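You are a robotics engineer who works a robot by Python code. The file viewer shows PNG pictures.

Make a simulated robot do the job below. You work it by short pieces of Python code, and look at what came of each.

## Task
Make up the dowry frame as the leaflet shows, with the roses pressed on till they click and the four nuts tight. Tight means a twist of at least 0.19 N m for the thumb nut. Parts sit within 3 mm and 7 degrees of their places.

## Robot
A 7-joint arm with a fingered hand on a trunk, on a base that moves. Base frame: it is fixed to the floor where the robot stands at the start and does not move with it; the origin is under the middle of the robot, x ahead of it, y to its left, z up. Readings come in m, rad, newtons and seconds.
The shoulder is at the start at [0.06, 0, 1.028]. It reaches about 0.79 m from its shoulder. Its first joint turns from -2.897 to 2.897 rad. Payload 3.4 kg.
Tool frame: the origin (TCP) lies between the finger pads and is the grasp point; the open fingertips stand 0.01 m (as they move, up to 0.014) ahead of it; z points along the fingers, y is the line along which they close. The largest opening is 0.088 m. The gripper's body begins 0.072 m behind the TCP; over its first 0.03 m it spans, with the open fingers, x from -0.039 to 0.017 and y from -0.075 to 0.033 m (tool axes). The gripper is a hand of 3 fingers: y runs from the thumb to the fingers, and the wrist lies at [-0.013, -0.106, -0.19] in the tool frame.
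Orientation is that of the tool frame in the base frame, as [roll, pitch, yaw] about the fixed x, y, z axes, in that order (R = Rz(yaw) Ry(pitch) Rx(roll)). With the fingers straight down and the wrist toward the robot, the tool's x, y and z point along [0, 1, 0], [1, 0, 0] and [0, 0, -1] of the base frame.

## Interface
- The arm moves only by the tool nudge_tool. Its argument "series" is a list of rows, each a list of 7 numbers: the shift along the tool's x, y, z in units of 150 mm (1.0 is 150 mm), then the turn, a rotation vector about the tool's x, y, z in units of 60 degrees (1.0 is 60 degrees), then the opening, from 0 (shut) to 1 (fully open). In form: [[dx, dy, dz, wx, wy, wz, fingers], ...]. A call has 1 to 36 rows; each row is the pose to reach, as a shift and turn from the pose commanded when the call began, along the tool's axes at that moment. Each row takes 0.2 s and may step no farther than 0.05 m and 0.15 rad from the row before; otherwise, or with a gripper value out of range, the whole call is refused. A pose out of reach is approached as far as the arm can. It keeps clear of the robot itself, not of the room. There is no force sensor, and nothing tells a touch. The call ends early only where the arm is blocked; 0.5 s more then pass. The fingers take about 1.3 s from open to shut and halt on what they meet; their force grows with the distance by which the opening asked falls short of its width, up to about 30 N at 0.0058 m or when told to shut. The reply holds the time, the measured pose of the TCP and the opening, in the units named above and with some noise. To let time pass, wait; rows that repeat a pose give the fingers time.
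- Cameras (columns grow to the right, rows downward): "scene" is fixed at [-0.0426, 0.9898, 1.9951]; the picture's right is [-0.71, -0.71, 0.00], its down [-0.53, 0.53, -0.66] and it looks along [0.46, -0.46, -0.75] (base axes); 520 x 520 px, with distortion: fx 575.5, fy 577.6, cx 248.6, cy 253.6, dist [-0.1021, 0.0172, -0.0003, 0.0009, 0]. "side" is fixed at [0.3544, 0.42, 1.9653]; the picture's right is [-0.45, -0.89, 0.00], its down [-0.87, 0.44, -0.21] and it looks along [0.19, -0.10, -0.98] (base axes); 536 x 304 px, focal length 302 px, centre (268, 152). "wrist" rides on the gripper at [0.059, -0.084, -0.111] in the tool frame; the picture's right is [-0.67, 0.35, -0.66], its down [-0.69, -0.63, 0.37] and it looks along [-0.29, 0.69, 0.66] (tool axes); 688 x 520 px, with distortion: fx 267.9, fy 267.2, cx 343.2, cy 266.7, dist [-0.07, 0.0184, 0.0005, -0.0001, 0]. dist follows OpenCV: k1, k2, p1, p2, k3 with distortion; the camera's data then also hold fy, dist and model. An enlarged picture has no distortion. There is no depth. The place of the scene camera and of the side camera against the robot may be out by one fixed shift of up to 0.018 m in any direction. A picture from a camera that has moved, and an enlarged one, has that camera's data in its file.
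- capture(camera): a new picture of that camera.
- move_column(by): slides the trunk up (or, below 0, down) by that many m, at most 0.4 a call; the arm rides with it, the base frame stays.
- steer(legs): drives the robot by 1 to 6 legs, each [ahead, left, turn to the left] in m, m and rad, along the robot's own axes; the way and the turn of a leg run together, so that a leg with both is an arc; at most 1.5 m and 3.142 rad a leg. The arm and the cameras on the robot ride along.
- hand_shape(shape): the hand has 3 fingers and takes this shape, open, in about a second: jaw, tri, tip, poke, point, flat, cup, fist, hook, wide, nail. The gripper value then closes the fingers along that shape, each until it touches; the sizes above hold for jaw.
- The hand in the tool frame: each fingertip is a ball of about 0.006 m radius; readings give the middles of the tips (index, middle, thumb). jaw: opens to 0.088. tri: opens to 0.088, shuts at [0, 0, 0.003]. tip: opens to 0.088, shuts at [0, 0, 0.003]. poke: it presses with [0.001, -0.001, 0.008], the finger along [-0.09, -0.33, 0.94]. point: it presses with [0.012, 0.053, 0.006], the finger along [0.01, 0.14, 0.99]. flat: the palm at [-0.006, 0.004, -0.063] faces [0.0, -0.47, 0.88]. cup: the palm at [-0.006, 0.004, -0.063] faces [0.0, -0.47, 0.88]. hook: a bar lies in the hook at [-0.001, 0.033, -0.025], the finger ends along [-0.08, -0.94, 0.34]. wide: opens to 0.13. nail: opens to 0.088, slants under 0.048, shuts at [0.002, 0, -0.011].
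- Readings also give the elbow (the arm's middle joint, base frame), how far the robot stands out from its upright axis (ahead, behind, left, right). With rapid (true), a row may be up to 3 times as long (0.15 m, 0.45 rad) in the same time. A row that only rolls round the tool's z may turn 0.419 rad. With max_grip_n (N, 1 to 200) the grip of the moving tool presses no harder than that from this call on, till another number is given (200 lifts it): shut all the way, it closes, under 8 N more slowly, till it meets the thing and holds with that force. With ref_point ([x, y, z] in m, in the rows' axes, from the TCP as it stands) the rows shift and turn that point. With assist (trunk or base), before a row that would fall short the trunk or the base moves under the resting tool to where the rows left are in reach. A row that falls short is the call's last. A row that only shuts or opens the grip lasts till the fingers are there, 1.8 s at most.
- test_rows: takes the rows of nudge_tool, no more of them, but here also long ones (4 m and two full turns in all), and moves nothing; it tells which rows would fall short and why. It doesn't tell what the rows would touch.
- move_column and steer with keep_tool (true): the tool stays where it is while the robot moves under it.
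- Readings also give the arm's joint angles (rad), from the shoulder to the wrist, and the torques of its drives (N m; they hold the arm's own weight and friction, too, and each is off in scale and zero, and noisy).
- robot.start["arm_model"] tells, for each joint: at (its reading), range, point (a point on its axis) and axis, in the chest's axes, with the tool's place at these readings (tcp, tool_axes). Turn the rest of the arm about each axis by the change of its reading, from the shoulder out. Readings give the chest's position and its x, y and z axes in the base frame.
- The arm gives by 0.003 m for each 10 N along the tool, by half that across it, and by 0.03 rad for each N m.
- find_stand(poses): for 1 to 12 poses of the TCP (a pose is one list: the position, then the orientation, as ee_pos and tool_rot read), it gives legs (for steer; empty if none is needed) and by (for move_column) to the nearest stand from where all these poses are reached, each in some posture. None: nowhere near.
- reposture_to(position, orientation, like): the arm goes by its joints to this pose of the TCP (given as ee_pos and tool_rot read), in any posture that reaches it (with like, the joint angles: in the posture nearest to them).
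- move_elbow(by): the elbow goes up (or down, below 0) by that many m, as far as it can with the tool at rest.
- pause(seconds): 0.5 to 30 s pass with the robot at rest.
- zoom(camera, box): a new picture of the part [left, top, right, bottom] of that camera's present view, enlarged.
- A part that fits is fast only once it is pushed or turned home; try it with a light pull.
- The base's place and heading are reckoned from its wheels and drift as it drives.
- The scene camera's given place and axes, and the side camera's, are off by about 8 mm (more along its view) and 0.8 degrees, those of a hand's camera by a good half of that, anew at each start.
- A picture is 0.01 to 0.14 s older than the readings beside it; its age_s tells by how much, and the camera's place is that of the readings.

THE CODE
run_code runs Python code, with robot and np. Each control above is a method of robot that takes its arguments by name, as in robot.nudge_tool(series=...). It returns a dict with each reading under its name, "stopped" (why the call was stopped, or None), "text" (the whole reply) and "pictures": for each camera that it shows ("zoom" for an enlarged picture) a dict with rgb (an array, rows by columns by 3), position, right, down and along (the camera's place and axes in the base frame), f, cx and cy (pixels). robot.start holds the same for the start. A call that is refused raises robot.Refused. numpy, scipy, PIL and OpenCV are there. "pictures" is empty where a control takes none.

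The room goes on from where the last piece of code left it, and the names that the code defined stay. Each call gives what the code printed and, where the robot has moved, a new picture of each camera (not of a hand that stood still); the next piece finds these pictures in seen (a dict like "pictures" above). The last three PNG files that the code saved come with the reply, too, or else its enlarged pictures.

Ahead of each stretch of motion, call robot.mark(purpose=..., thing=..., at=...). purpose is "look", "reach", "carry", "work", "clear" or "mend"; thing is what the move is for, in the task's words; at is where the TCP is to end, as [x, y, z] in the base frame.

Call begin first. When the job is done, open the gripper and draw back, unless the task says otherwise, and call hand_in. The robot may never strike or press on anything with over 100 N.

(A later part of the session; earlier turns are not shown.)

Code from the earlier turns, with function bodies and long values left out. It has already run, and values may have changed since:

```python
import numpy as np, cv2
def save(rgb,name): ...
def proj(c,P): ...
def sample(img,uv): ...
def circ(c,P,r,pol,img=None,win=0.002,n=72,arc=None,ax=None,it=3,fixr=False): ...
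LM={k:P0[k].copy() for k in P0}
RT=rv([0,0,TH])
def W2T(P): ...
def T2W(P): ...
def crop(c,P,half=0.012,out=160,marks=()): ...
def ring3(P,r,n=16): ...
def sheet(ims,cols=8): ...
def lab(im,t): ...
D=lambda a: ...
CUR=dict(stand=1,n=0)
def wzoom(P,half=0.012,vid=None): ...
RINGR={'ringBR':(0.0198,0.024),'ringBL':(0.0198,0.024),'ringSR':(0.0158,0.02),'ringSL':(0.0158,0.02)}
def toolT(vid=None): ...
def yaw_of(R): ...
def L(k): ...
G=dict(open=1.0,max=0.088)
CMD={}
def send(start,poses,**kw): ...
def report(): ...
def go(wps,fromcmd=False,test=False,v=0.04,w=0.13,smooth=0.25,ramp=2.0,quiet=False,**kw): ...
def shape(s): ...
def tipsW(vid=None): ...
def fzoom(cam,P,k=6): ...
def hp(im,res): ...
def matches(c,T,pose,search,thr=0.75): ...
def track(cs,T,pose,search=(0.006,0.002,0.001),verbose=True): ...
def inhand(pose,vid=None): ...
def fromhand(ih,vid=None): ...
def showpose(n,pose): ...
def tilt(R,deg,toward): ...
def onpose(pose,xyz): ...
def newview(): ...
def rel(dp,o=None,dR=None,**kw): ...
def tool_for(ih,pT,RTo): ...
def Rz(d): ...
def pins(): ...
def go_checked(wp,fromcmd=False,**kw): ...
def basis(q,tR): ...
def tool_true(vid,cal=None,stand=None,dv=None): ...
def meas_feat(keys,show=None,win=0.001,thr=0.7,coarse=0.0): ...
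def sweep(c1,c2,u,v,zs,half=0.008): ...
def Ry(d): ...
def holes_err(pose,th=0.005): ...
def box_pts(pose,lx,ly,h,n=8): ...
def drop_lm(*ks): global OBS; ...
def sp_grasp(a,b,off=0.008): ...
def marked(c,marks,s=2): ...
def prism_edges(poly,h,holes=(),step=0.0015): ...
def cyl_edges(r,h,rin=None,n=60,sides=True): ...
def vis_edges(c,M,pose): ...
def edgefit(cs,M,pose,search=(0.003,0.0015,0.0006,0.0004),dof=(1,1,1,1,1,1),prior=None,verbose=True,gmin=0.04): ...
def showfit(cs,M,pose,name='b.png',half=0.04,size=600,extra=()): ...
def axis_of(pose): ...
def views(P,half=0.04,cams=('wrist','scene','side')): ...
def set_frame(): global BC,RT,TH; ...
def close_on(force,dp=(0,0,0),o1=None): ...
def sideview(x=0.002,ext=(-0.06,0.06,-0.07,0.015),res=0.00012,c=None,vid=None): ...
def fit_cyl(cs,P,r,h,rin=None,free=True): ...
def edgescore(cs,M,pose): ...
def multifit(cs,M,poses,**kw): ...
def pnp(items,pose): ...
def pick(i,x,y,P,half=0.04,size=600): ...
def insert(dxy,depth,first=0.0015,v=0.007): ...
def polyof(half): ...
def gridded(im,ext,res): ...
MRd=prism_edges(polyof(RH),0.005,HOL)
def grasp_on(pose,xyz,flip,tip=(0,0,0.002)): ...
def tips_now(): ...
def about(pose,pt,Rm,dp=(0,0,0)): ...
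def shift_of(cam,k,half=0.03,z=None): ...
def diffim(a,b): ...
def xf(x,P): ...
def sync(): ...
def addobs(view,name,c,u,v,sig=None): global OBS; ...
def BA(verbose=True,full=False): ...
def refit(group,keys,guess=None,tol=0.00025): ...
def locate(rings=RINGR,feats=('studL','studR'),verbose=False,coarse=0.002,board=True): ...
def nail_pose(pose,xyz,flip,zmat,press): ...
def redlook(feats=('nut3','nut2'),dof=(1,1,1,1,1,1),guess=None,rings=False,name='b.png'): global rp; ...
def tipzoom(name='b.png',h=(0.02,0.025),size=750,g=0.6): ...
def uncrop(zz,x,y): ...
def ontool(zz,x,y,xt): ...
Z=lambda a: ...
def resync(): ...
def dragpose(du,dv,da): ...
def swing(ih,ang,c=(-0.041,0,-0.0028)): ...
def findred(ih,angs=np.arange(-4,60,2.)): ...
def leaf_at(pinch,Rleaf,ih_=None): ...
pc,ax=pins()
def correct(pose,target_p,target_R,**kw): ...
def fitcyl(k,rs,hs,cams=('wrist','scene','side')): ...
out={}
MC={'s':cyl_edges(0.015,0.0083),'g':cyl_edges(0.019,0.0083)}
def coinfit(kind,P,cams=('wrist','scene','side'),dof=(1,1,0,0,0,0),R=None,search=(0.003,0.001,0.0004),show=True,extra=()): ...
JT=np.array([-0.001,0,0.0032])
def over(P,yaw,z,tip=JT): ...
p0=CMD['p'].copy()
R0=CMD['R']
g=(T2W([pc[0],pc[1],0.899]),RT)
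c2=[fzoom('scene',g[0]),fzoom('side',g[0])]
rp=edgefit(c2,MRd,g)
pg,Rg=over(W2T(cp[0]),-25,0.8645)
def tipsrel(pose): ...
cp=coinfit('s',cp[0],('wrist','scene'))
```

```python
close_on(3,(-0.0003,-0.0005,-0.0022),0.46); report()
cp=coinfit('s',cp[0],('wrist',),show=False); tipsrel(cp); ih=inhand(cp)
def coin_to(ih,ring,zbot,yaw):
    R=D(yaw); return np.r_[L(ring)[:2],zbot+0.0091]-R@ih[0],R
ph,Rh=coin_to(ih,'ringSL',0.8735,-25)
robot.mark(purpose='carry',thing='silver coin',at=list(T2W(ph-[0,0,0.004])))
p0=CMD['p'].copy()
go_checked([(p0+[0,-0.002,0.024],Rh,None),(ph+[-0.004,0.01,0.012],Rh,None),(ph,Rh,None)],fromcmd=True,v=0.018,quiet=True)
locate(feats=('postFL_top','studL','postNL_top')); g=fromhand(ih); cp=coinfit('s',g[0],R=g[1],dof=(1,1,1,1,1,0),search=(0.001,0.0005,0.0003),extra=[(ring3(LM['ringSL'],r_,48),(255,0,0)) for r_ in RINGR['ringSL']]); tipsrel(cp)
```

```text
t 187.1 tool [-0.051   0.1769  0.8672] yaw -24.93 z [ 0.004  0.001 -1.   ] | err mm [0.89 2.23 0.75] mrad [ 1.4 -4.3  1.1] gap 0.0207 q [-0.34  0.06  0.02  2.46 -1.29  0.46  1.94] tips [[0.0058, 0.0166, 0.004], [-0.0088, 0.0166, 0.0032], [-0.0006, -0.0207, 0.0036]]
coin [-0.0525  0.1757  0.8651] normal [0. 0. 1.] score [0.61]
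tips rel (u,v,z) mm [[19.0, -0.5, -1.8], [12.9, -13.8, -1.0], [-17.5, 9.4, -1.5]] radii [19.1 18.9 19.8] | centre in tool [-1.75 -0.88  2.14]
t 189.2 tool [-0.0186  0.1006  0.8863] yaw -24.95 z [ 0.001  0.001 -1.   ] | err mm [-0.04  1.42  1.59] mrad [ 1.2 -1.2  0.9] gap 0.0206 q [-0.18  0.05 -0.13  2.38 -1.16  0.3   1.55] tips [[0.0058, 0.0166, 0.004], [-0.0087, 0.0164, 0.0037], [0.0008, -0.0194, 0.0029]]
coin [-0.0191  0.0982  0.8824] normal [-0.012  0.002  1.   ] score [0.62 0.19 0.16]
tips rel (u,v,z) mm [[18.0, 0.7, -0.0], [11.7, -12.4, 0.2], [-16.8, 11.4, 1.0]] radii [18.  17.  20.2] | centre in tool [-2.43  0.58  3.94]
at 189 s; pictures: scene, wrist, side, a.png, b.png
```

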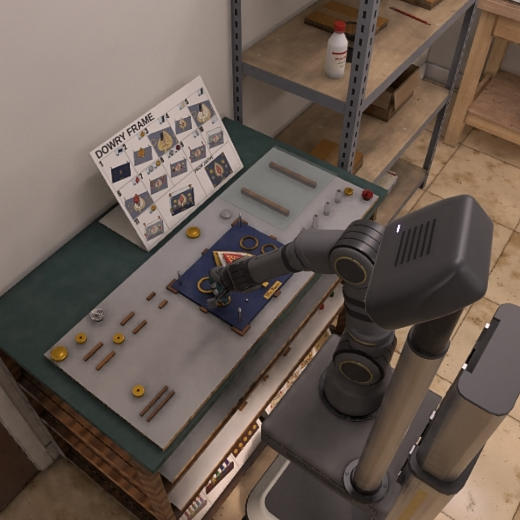

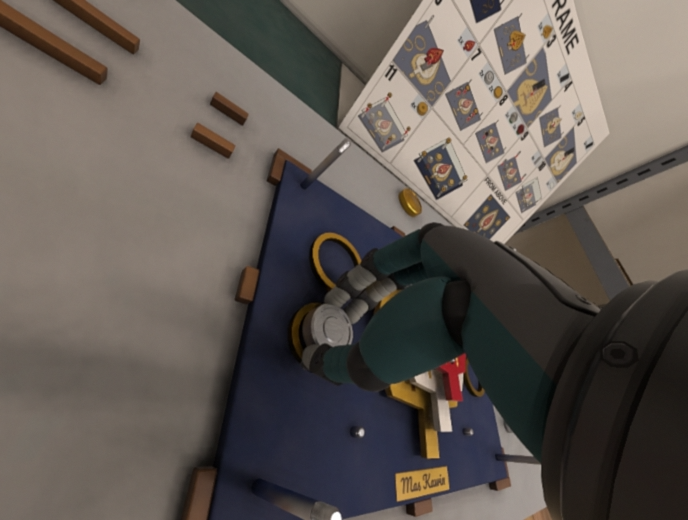

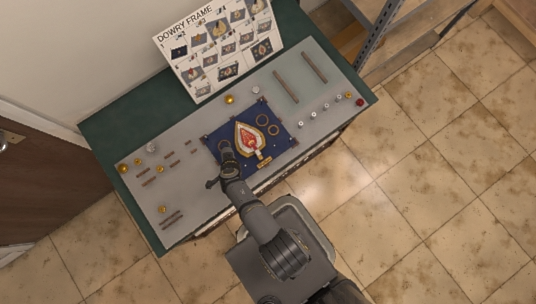

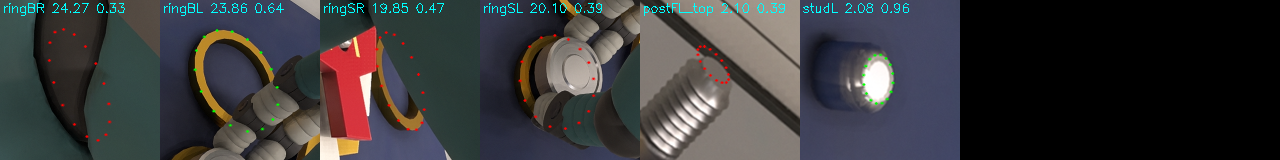

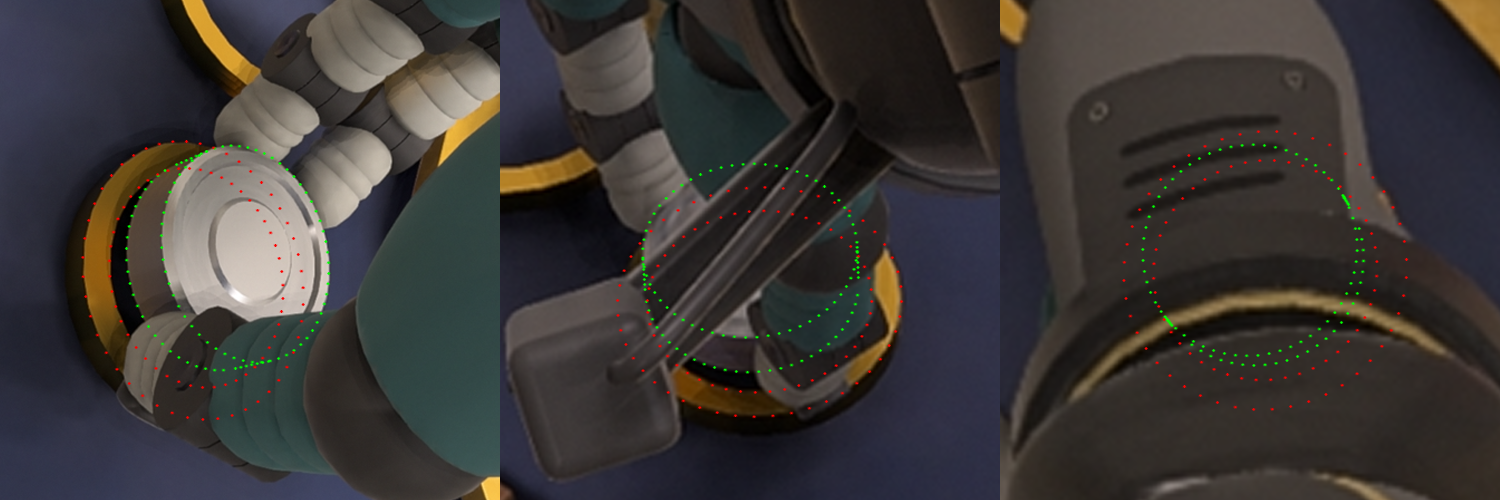

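```python
g=fromhand(ih); cp=coinfit('s',g[0],('wrist',),R=g[1],dof=(1,1,0,0,0,0),search=(0.001,0.0005,0.0003),show=False); tipsrel(cp); print(((W2T(cp[0])-L('ringSL'))*1000).round(2))
```

```text
coin [-0.0199  0.0994  0.8842] normal [0.003 0.    1.   ] score [0.63]
tips rel (u,v,z) mm [[18.8, -0.5, -1.8], [12.5, -13.6, -1.6], [-15.9, 10.1, -0.8]] radii [18.8 18.5 18.9] | centre in tool [-1.68 -0.69  2.14]
[ 0.16  1.4  13.21]
at 189 s; pictures: 1528_zoom.png
```

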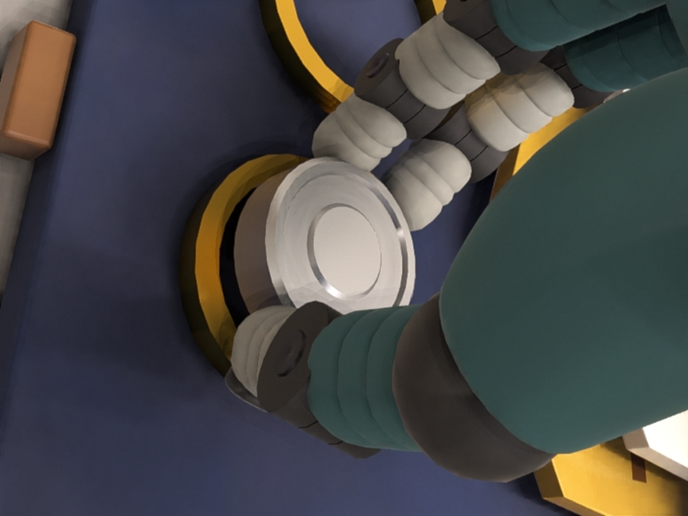

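```python
insert((-0.00015,-0.0014),0.0054,first=0.002,v=0.003)
def coincheck(kind,ring,feats=('postFL_top','studL','postNL_top')):
    global cp
    locate(feats=feats); g=fromhand(ih); cp=coinfit(kind,g[0],('wrist',),R=g[1],dof=(1,1,0,0,0,0),search=(0.001,0.0005,0.0003),extra=[(ring3(LM[ring],r_,48),(255,0,0)) for r_ in RINGR[ring]]); tipsrel(cp); d=W2T(cp[0])-L(ring)-[0,0,0.0091]; print('bottom centre - ring top centre',(d*1000).round(2)); return d
coincheck('s','ringSL')
```

```text
t 190.1 tool [-0.0186  0.0991  0.8822] yaw -25.06 z [ 0.005  0.001 -1.   ] | err mm [0.04 1.3  2.88] mrad [ 1.5 -5.3 -1. ] gap 0.0207 q [-0.18  0.06 -0.13  2.38 -1.22  0.29  1.61] tips [[0.0058, 0.0166, 0.004], [-0.0087, 0.017, 0.0025], [0.0001, -0.0203, 0.0028]]
coin [-0.0201  0.098   0.8801] normal [-0.001 -0.     1.   ] score [0.62]
tips rel (u,v,z) mm [[19.0, -0.6, -1.8], [13.2, -13.9, -0.3], [-16.9, 9.8, -0.7]] radii [19.  19.2 19.5] | centre in tool [-1.65 -0.84  2.14]
bottom centre - ring top centre [-0.02 -0.02 -0.01]
at 190 s; pictures: scene, wrist, side, a.png, b.png
```

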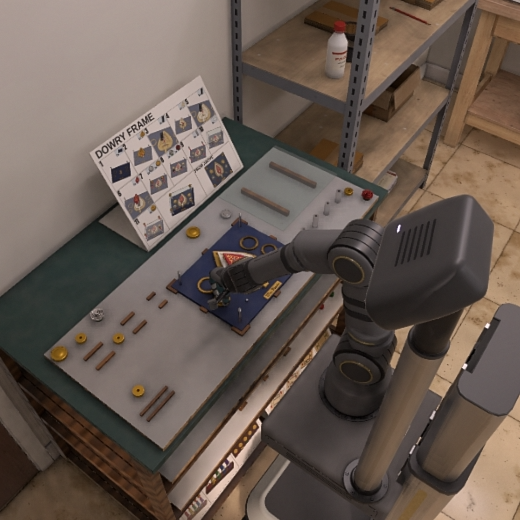

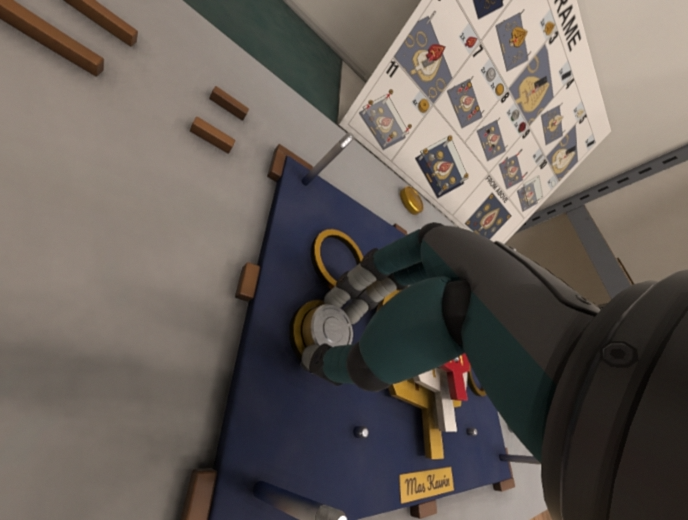

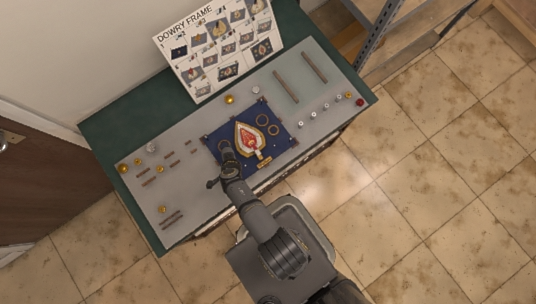

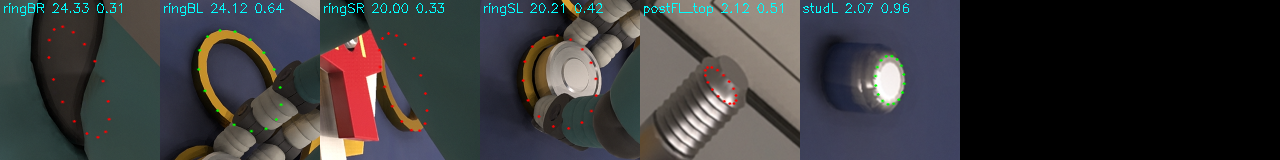

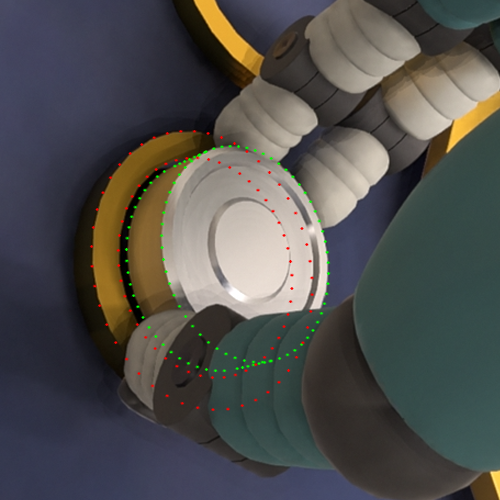

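```python
cg=coinfit('g',T2W([0.189,0.437,0.8651]),('scene','side'),show=False)
def release(o1,o2,up=0.016,thing=''):
    p0=CMD['p'].copy(); R0=CMD['R']; robot.mark(purpose='clear',thing=thing,at=list(T2W(p0+[0,0,up])))
    send((p0,R0,0.0),[(p0,R0,o1),(p0+[0,0,0.003],R0,o2),(p0+[0,0,up],R0,o2)])
pg,Rg=over(W2T(cg[0]),24,0.8645)
release(0.43,0.46,thing='silver coin')
robot.mark(purpose='reach',thing='gold coin',at=list(T2W(pg)))
go_checked([(np.r_[0.0,0.16,0.925],D(-15),0.5),(np.r_[0.15,0.385,0.925],D(20),0.58),(pg+[0,0,0.025],Rg,0.58),(pg+[0,0,0.006],Rg,0.58)],fromcmd=True,v=0.045,quiet=True)
meas_feat(('nut2','nut1'),None,win=0.0008,coarse=0.004); BA(False); report(); cg=coinfit('g',cg[0],('wrist',),search=(0.005,0.002,0.0005)); tipsrel(cg)
P=T2W(np.r_[L('ringSL')[:2],0.8747]); c2=[fzoom('scene',P),fzoom('side',P)]; g=edgefit(c2,MC['s'],(P,RT),dof=(1,1,1,1,1,0),search=(0.001,0.0005)); showpose('coin SL',g); showfit(c2,MC['s'],g,'c.png',half=0.03,size=450)
```

```text
coin [0.1878 0.4371 0.8651] normal [0. 0. 1.] score [0.98 0.98]
t 194.9 tool [0.1882 0.44   0.8738] yaw 24.03 z [-0.01  -0.003 -1.   ] | err mm [0.9  2.03 0.13] mrad [-3.   9.6  0.5] gap 0.0498 q [-0.37  1.17  0.37  0.66 -0.51  0.72  0.26] tips [[0.0062, 0.0312, 0.0026], [-0.0084, 0.0306, 0.0024], [0.0003, -0.0321, 0.0011]]
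coin [0.1883 0.4402 0.865 ] normal [0. 0. 1.] score [0.53]
tips rel (u,v,z) mm [[25.9, 18.2, 5.9], [31.3, 4.6, 6.1], [-29.5, -12.9, 8.0]] radii [31.7 31.6 32.2] | centre in tool [0.1  0.18 8.78]
edgefit n [13, 98] within 0.15mm 0.41
coin SL [-0.0197  0.0977  0.8735] axis 0.01 normal [-0.028  0.026  0.999]
at 195 s; pictures: scene, wrist, side, b.png, c.png
```

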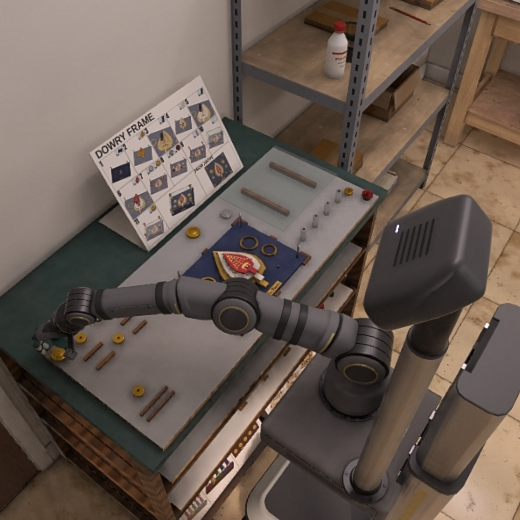

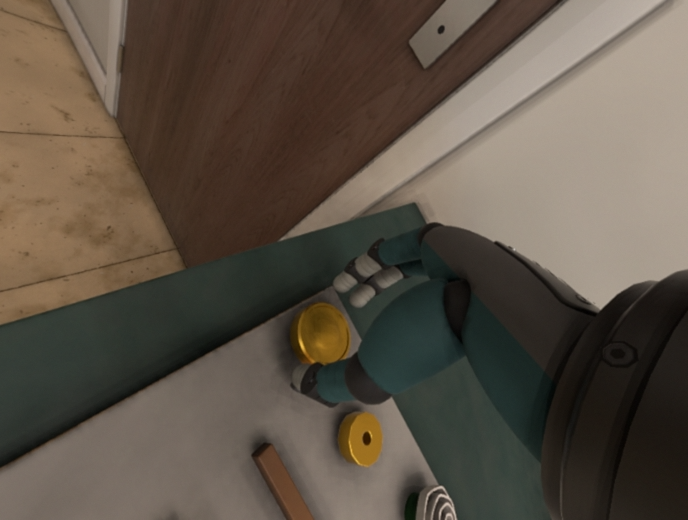

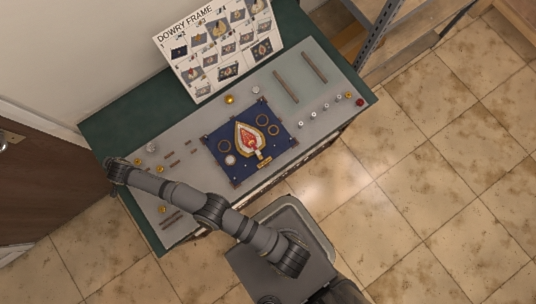

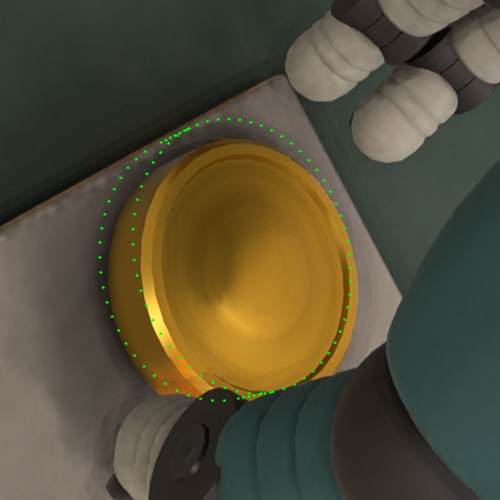

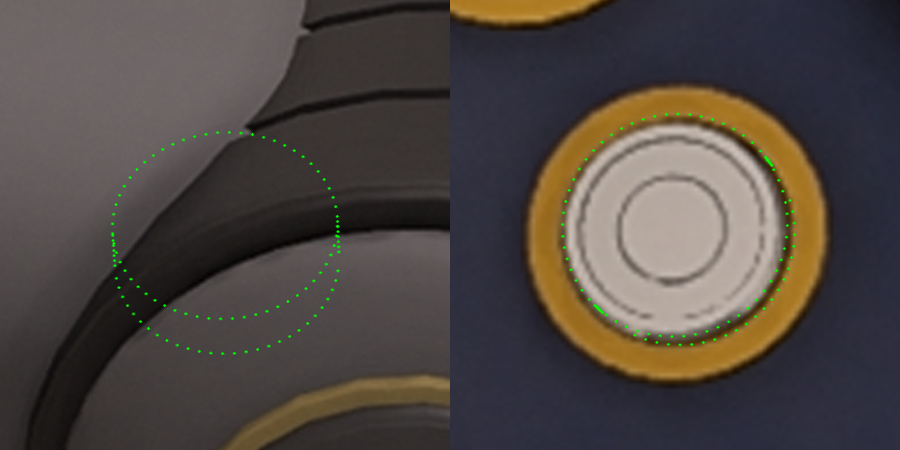

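```python
def coinfind(kind,P,rad=0.004,step=0.001,R=None,cams=('wrist',),show=True,extra=()):
    cs=[c for c in views(P,0.03,cams) if c is not None]; R=RT if R is None else R; s=np.arange(-rad,rad+1e-6,step)
    sc=sorted([(edgescore(cs,MC[kind],(P+RT@[a,b,0],R)).sum(),a,b) for a in s for b in s],reverse=True)[:6]
    g=multifit(cs,MC[kind],[(P+RT@[a,b,0],R) for _,a,b in sc],search=(0.0008,0.0004,0.0003),dof=(1,1,0,0,0,0)); print('coin',W2T(g[0]).round(4))
    if show: showfit(cs,MC[kind],g,half=0.035,size=500,extra=extra)
    return g
cg=coinfind('g',T2W([0.1878,0.4371,0.8651])); tipsrel(cg)
```

```text
scores [0.73] of [np.float64(0.72), np.float64(0.71), np.float64(0.73), np.float64(0.63), np.float64(0.58), np.float64(0.55)]
coin [0.1878 0.4372 0.8651]
tips rel (u,v,z) mm [[26.4, 21.2, 5.8], [31.8, 7.6, 6.0], [-29.0, -10.0, 7.9]] radii [33.9 32.7 30.6] | centre in tool [-2.4  -1.52  8.74]
at 195 s; pictures: b.png
```

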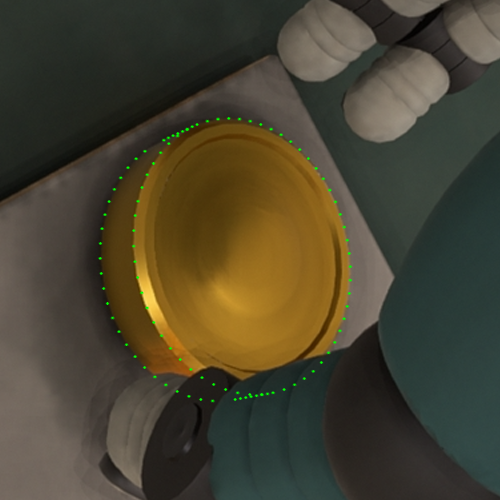

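```python
def take(pose,want,force,o,rows=2):
    "bring the part's reference point to 'want' (tool axes) and close"
    p,R=toolT(); d=R@(R.T@(W2T(pose[0])-p)-np.array(want)); print('move',(d*1000).round(1)); p0=CMD['p'].copy()
    send((p0,CMD['R'],G['open']),[(p0+d*[1,1,(i+1)/rows],CMD['R'],o) for i in range(rows)]+[(p0+d,CMD['R'],0.0)],max_grip_n=force); newview()
take(cg,(-0.0016,-0.0008,0.0023),3.5,0.55); meas_feat(('nut1',),None,win=0.0008,coarse=0.002); BA(False); report()
cg=coinfind('g',cg[0],0.003); tipsrel(cg); ih=inhand(cg)
ph,Rh=coin_to(ih,'ringBL',0.8735,-10)
robot.mark(purpose='carry',thing='gold coin',at=list(T2W(ph-[0,0,0.004])))
p0=CMD['p'].copy()
go_checked([(p0+[-0.004,-0.004,0.02],CMD['R'],None),(np.r_[0.12,0.36,0.925],D(18),None),(np.r_[0.02,0.16,0.925],D(-5),None),(ph+[-0.002,0.006,0.018],Rh,None),(ph,Rh,None)],fromcmd=True,v=0.04,quiet=True)
coincheck('g','ringBL')
```

```text
move [-0.4 -1.  -6.4]
t 196.9 tool [0.1874 0.4388 0.8671] yaw 23.94 z [-0.007 -0.004 -1.   ] | err mm [ 0.45  1.87 -0.16] mrad [-4.   6.8 -1. ] gap 0.0328 q [-0.37  1.17  0.36  0.7  -0.52  0.7   0.28] tips [[0.0053, 0.0209, 0.0036], [-0.0095, 0.0221, 0.0033], [0.0001, -0.0234, 0.0024]]
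scores [0.64] of [np.float64(0.64), np.float64(0.64), np.float64(0.64), np.float64(0.48), np.float64(0.64), np.float64(0.51)]
coin [0.188  0.4368 0.8651]
tips rel (u,v,z) mm [[16.3, 15.4, -1.7], [23.5, 2.3, -1.4], [-22.0, -7.4, -0.2]] radii [22.4 23.6 23.2] | centre in tool [-2.1  -0.28  2.03]
t 199.9 tool [0.037  0.0883 0.8857] yaw -9.82 z [-0.003  0.002 -1.   ] | err mm [0.37 0.31 1.02] mrad [1.8 3.2 3.1] gap 0.0299 q [ 0.08  0.22  0.01  2.16 -0.45  0.13  0.53] tips [[0.0053, 0.0202, 0.0043], [-0.0085, 0.021, 0.0035], [0.0005, -0.0238, 0.0023]]
coin [0.0357 0.0867 0.8836] normal [-0.005 -0.001  1.   ] score [0.59]
tips rel (u,v,z) mm [[22.1, 3.4, -2.3], [20.5, -10.3, -1.5], [-22.1, 6.2, -0.2]] radii [22.3 23.  22.9] | centre in tool [-1.81 -0.97  2.04]
bottom centre - ring top centre [-0.26  0.71  3.48]
at 200 s; pictures: scene, wrist, side, a.png, b.png
```

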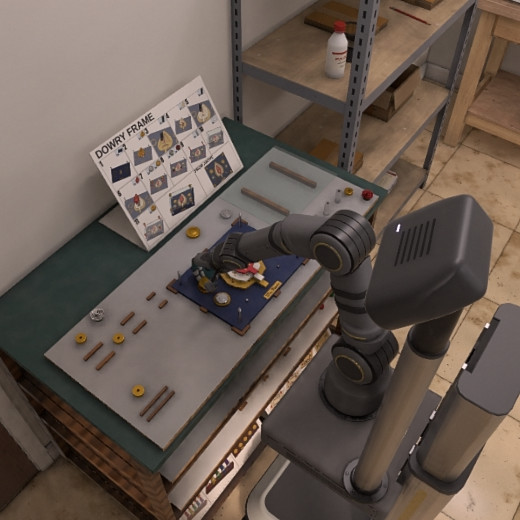

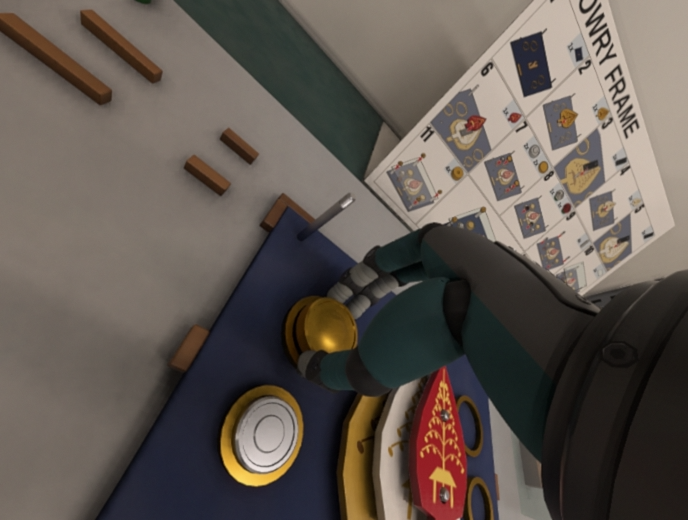

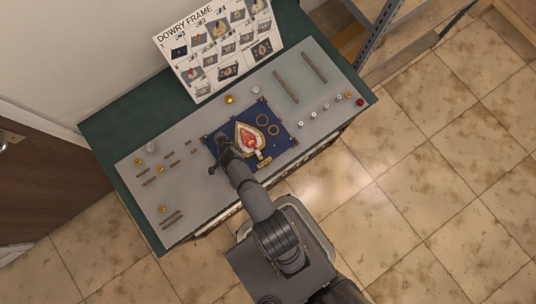

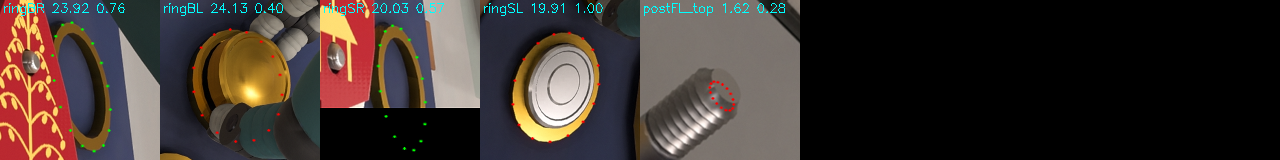

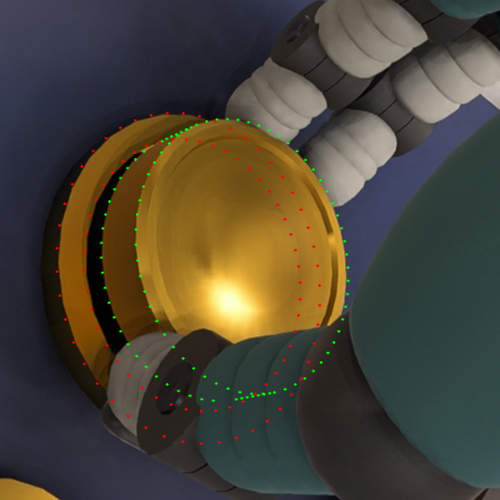

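```python
print(RINGR)
FILLED={'ringSL'}
def meas_rings2(keys=RINGR,show=None):
    vid=CUR['vid']
    for k in keys:
        z=wzoom(LM[k],0.035)
        if z is None: continue
        R_=z['rgb'][...,0].astype(float); po,ro,e,fr=circ(z,LM[k],RINGR[k][1],1,R_,0.002,fixr=True,n=96); po,ro,e,fr=circ(z,po,RINGR[k][1],1,R_,0.0006,fixr=True,n=96)
        th=ring3(po,ro-0.002,96); col=np.stack([sample(z['rgb'][...,j].astype(float),proj(z,th)) for j in range(3)],1); vis=np.mean((col[:,0]>1.6*col[:,2]+10)&(col[:,0]<1.9*col[:,1]))
        ok=fr>0.42 and vis>0.35 and np.linalg.norm(po-LM[k])<0.004
        if ok: addobs(vid,k,z,*proj(z,po)[0],0.00008*z['f']/((po-z['position'])@z['along'])*(1.3 if min(fr,vis)>0.8 else 3.5))
        if show is not None: show.append(lab(crop(z,LM[k],0.035,240,[(ring3(po,ro,32),(0,255,0) if ok else (255,0,0))]),f'{k} {fr:.2f} {vis:.2f}'))
def locate(feats=('studL','studR'),coarse=0.002,board=True,verbose=False):
    if board: refit('board',list(RINGR))
    sh=[]; meas_rings2(show=sh); s2_=[]; meas_feat(feats,s2_,win=0.0006,coarse=coarse); BA(verbose); report()
    sh+=[cv2.resize(i,(240,240)) for i in s2_]
    if sh: save(sheet(sh,6),'a.png')
d=coincheck('g','ringBL',('pinF_top','pinN_top','postFL_top'))
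```

```text
{'ringBR': (0.0198, 0.024), 'ringBL': (0.0198, 0.024), 'ringSR': (0.0158, 0.02), 'ringSL': (0.0158, 0.02)}
t 199.9 tool [0.0369 0.0885 0.8858] yaw -9.85 z [-0.003  0.002 -1.   ] | err mm [0.34 0.44 1.2 ] mrad [1.8 2.6 2.6] gap 0.0299 q [ 0.08  0.22  0.01  2.16 -0.45  0.13  0.53] tips [[0.0053, 0.0202, 0.0043], [-0.0085, 0.021, 0.0035], [0.0005, -0.0238, 0.0023]]
coin [0.0357 0.0869 0.8838] normal [-0.005 -0.001  1.   ] score [0.58]
tips rel (u,v,z) mm [[22.1, 3.4, -2.3], [20.5, -10.4, -1.5], [-22.1, 6.2, -0.2]] radii [22.3 23.  22.9] | centre in tool [-1.8  -0.97  2.04]
bottom centre - ring top centre [-0.29  0.86  3.66]
at 200 s; pictures: a.png, b.png
```

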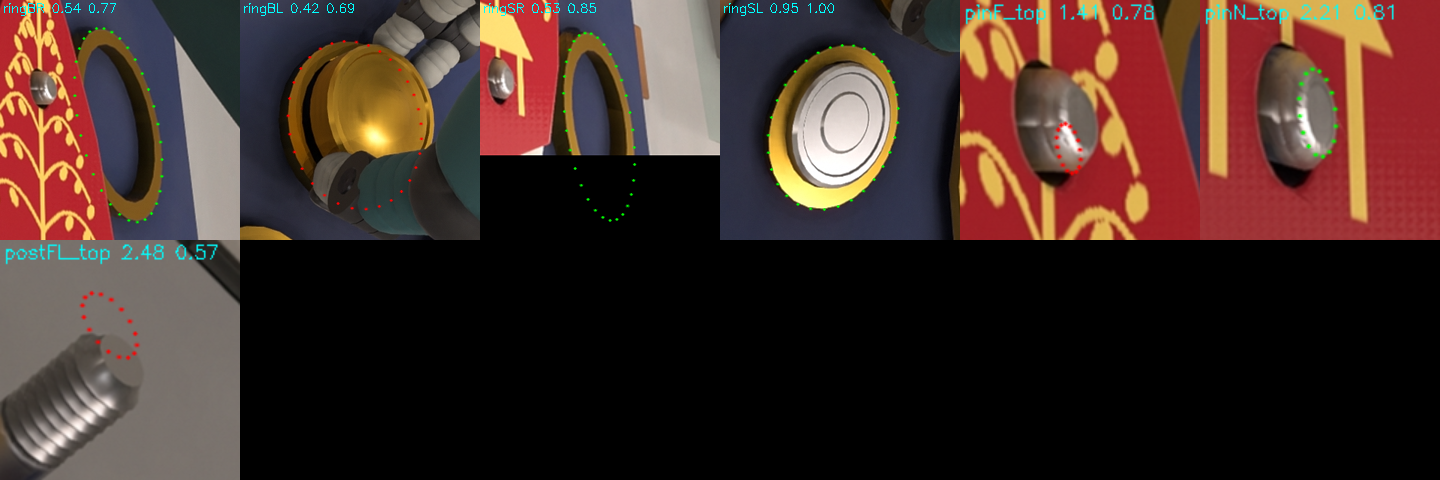

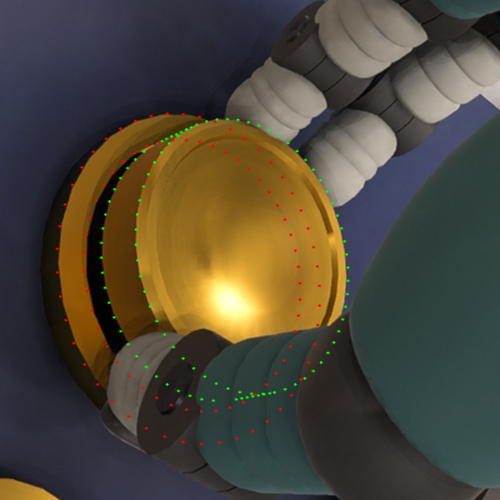

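```python
insert((0.0003,-0.0009),0.0043,first=0.0018,v=0.003); d=coincheck('g','ringBL',('pinN_top',))
```

```text
t 201.4 tool [0.037  0.0883 0.8825] yaw -9.8 z [-0.001  0.002 -1.   ] | err mm [0.08 1.21 2.21] mrad [2.2 0.7 3.6] gap 0.0302 q [ 0.05  0.22 -0.02  2.17 -0.47  0.12  0.55] tips [[0.0053, 0.0202, 0.0043], [-0.0086, 0.0217, 0.0029], [0.0005, -0.0238, 0.0023]]
coin [0.0356 0.0868 0.8805] normal [-0.007 -0.002  1.   ] score [0.6]
tips rel (u,v,z) mm [[22.1, 3.4, -2.3], [21.3, -10.6, -0.9], [-22.0, 6.1, -0.2]] radii [22.4 23.7 22.9] | centre in tool [-1.8  -1.05  2.03]
bottom centre - ring top centre [-0.33  0.73  0.37]
at 201 s; pictures: scene, wrist, side, a.png, b.png
```

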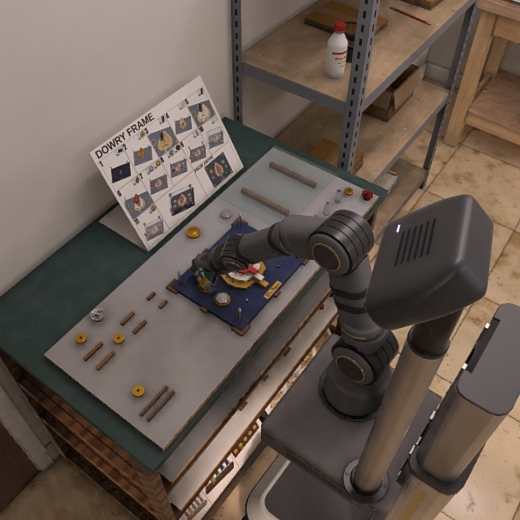

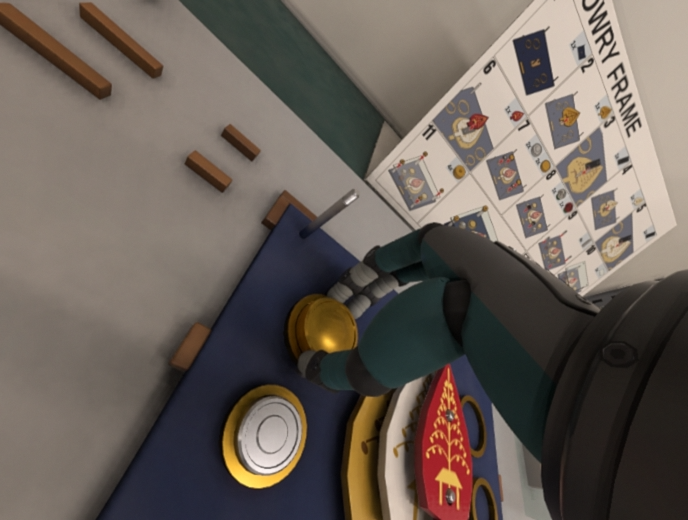

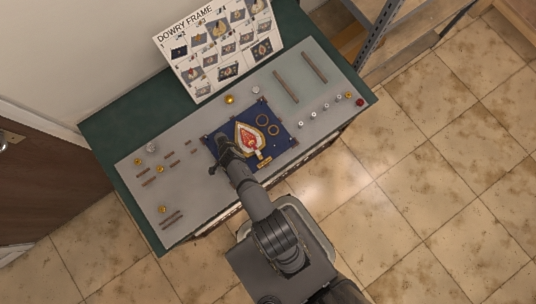

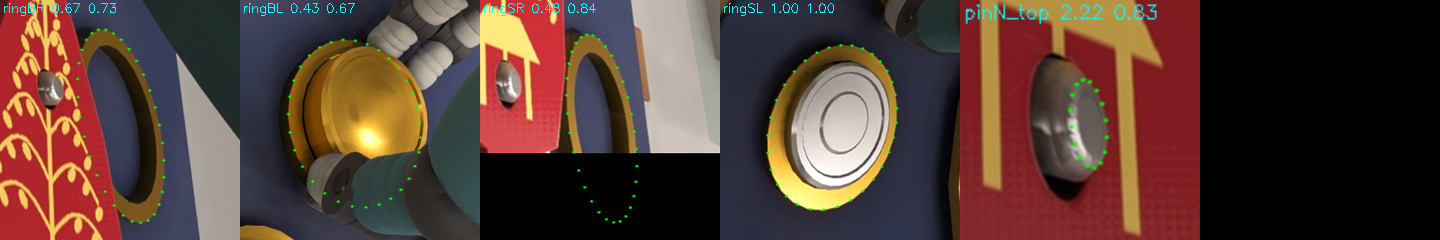

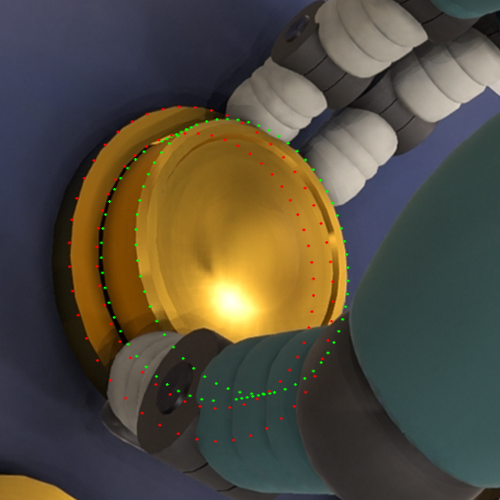

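```python
p0=CMD['p'].copy(); R0=CMD['R']; send((p0,R0,0),[(p0+[0.0002,-0.0006,0.0007],R0,0)]*2)
cg=(T2W([0.1827,-0.0334,0.8651]),RT)
pg,Rg=over(W2T(cg[0]),-30,0.8645)
release(0.52,0.55,thing='gold coin')
robot.mark(purpose='reach',thing='gold coin',at=list(T2W(pg)))
go_checked([(np.r_[0.05,0.06,0.93],D(-14),0.55),(np.r_[0.14,0.0,0.925],D(-26),0.58),(pg+[-0.002,0,0.025],Rg,0.58),(pg+[0,0,0.006],Rg,0.58)],fromcmd=True,v=0.04,quiet=True)
locate(('postFR_top','gh_FL') [:1]); cg=coinfind('g',cg[0]); tipsrel(cg)
def seatcheck(kind,ring,name='c.png'):
    P=T2W(np.r_[L(ring)[:2],0.8747]); c2=[c for c in views(P,0.03) if c is not None]; showfit(c2,MC[kind],(P,RT),name,half=0.03,size=450)
seatcheck('g','ringBL')
```

```text
t 206.4 tool [ 0.1839 -0.0322  0.8719] yaw -29.64 z [-0.004  0.003 -1.   ] | err mm [ 0.67  0.3  -1.78] mrad [2.8 4.1 6.4] gap 0.0503 q [ 0.21  0.78 -0.01  1.31 -0.39  0.45  0.6 ] tips [[0.0057, 0.0315, 0.0027], [-0.0088, 0.0309, 0.003], [-0.0002, -0.0308, 0.0035]]
scores [0.75] of [np.float64(0.75), np.float64(0.66), np.float64(0.61), np.float64(0.6), np.float64(0.56), np.float64(0.65)]
coin [ 0.1827 -0.0337  0.8651]
tips rel (u,v,z) mm [[31.3, -9.1, 3.9], [23.6, -21.4, 3.6], [-25.8, 16.5, 3.5]] radii [32.6 31.9 30.6] | centre in tool [-1.85 -0.21  6.8 ]
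at 206 s; pictures: scene, wrist, side, a.png, b.png, c.png
```

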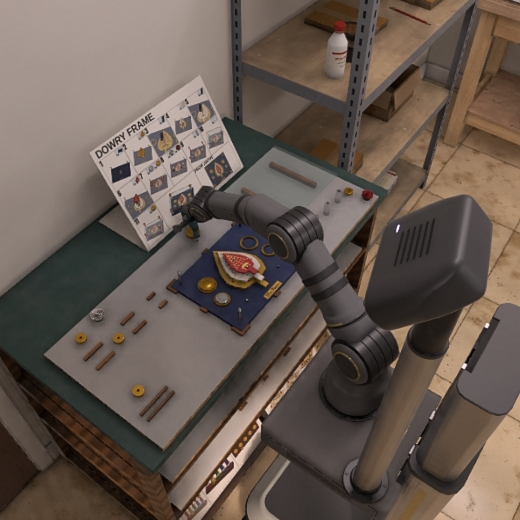

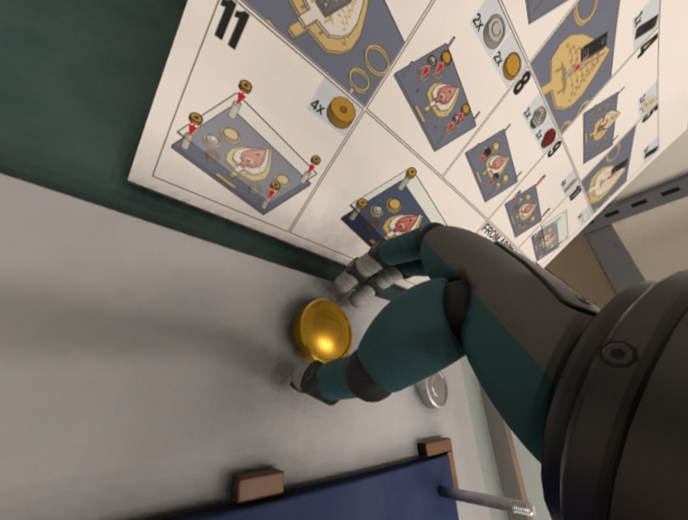

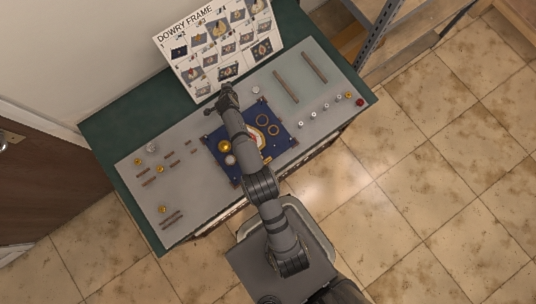

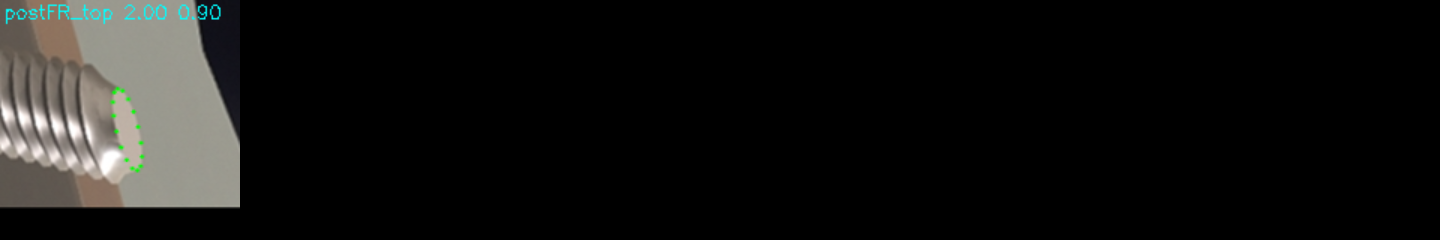

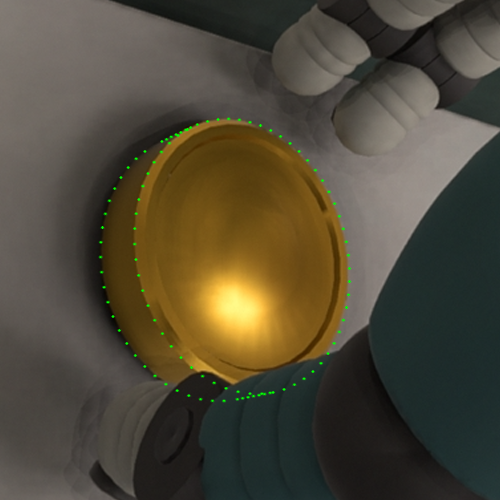

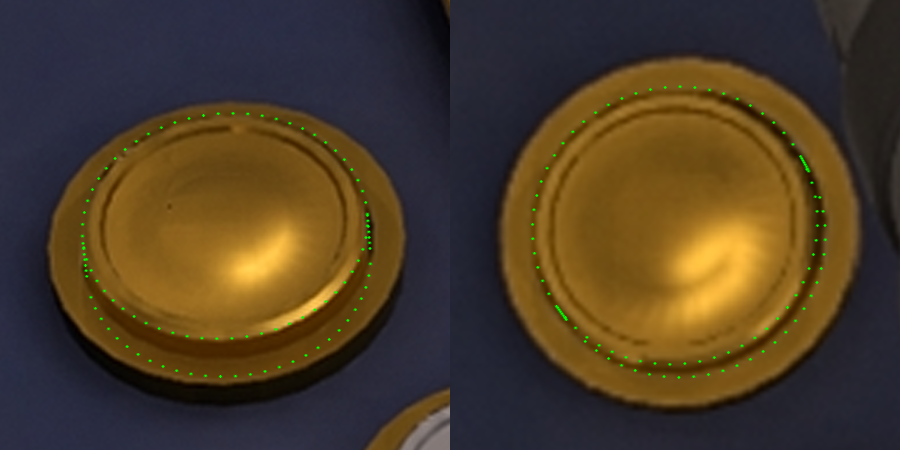

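```python
take(cg,(-0.0016,-0.0008,0.0026),3.5,0.55); locate(('postFR_top',),board=False)
cg=coinfind('g',cg[0],0.003); tipsrel(cg); ih=inhand(cg)
ph,Rh=coin_to(ih,'ringBR',0.8735,-8)
robot.mark(purpose='carry',thing='gold coin',at=list(T2W(ph-[0,0,0.004])))
p0=CMD['p'].copy()
go_checked([(p0+[-0.004,0,0.03],CMD['R'],None),(np.r_[0.13,-0.05,0.915],D(-18),None),(ph+[0.01,0,0.025],Rh,None),(ph,Rh,None)],fromcmd=True,v=0.03,quiet=True)
d=coincheck('g','ringBR',('postFR_top','pinF_top','studR'))
```

```text
move [ 0.4 -0.5 -4.2]
t 208.1 tool [ 0.184  -0.0315  0.8688] yaw -29.62 z [-0.002  0.002 -1.   ] | err mm [ 0.4   1.53 -0.69] mrad [2.4 2.4 6.6] gap 0.0338 q [ 0.2   0.79 -0.02  1.32 -0.39  0.44  0.6 ] tips [[0.005, 0.0211, 0.0031], [-0.01, 0.0224, 0.0038], [-0.0004, -0.0233, 0.0025]]
scores [0.53] of [np.float64(0.52), np.float64(0.48), np.float64(0.53), np.float64(0.48), np.float64(0.49), np.float64(0.44)]
coin [ 0.1834 -0.0344  0.8651]
tips rel (u,v,z) mm [[21.4, -3.2, 0.6], [15.1, -16.8, -0.1], [-19.9, 14.1, 1.3]] radii [21.6 22.6 24.4] | centre in tool [-2.81  0.95  3.74]
t 210.2 tool [ 0.0358 -0.0824  0.887 ] yaw -7.71 z [-0.003  0.002 -1.   ] | err mm [0.34 0.75 0.64] mrad [2.2 3.  5. ] gap 0.0328 q [ 1.13  0.46  0.67  1.93 -0.04  0.25 -0.42] tips [[0.0052, 0.0214, 0.0037], [-0.01, 0.0224, 0.0038], [-0.0004, -0.0233, 0.0025]]
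coin [ 0.0356 -0.0852  0.8832] normal [-0.    -0.001  1.   ] score [0.54]
tips rel (u,v,z) mm [[22.0, 5.1, -0.0], [21.0, -10.1, -0.1], [-23.0, 5.5, 1.3]] radii [22.6 23.3 23.7] | centre in tool [-2.8   0.25  3.74]
bottom centre - ring top centre [-0.35  0.85  3.13]
at 210 s; pictures: scene, wrist, side, a.png, b.png
```

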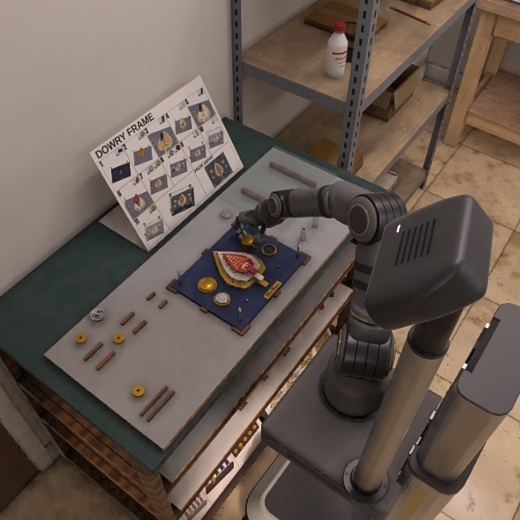

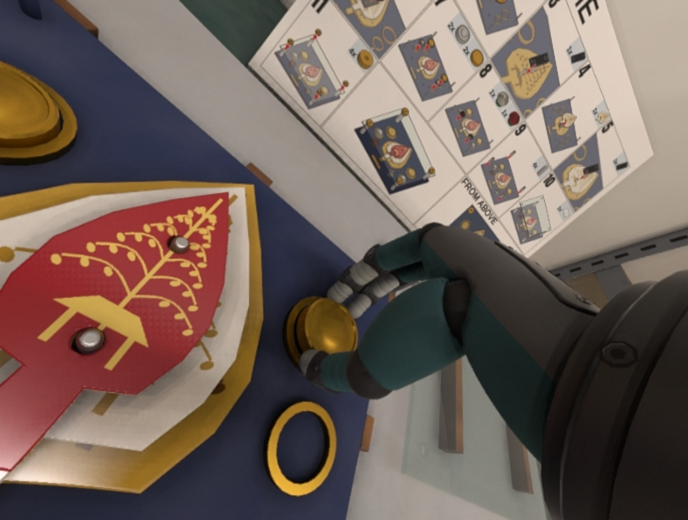

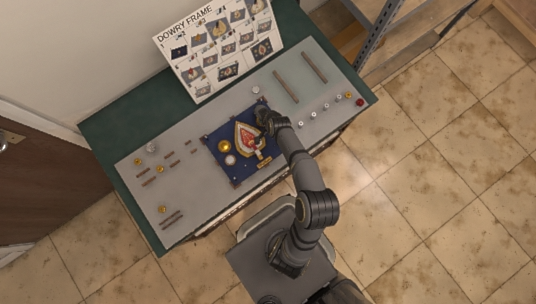

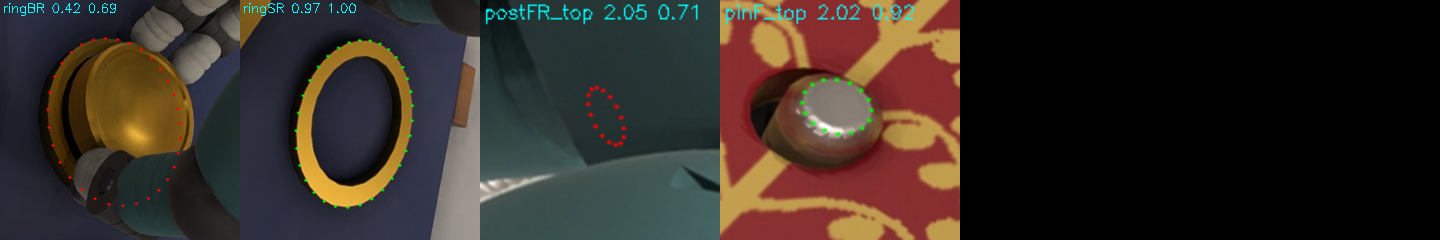

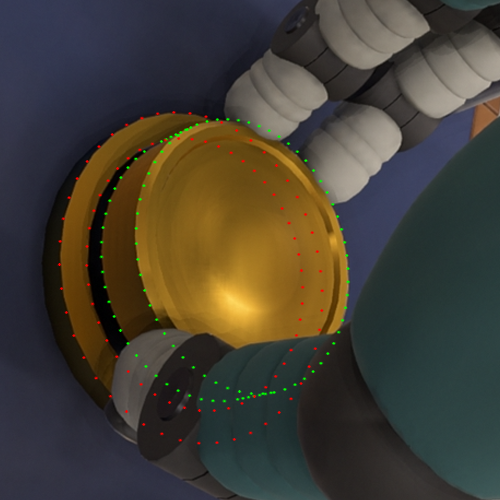

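```python
MC={'s':cyl_edges(0.01485,0.0083),'g':cyl_edges(0.01885,0.0083)}
cs=views(cp[0],0.03); ray_=cp[0]-cs[0]['position']; ray_/=np.linalg.norm(ray_)
g=multifit(cs[:2],MC['g'],[(cp[0]+s*ray_,cp[1]) for s in(-0.003,-0.0015,0,0.0015)],search=(0.001,0.0005,0.0003),dof=(1,1,1,0,0,0)); tipsrel(g); print(((W2T(g[0])-L('ringBR')-[0,0,0.0091])*1000).round(2))
g1=edgefit(cs[:1],MC['g'],g,search=(0.0005,0.0003),dof=(1,1,1,0,0,0)); tipsrel(g1)
showfit(cs,MC['g'],g,half=0.035,size=520,extra=[(ring3(LM['ringBR'],r_,48),(255,0,0)) for r_ in RINGR['ringBR']])
```

```text
scores [0.56 0.59] of [np.float64(1.15), np.float64(1.15), np.float64(1.14), np.float64(1.14)]
tips rel (u,v,z) mm [[22.1, 4.8, -0.2], [21.1, -10.4, -0.4], [-22.9, 5.3, 1.1]] radii [22.6 23.5 23.5] | centre in tool [-2.53  0.12  3.51]
[-0.44  1.14  3.36]
edgefit n [70] within 0.15mm 0.59
tips rel (u,v,z) mm [[22.2, 4.8, -0.3], [21.1, -10.4, -0.5], [-22.9, 5.2, 1.0]] radii [22.7 23.6 23.4] | centre in tool [-2.5   0.05  3.41]
at 210 s; pictures: b.png
```

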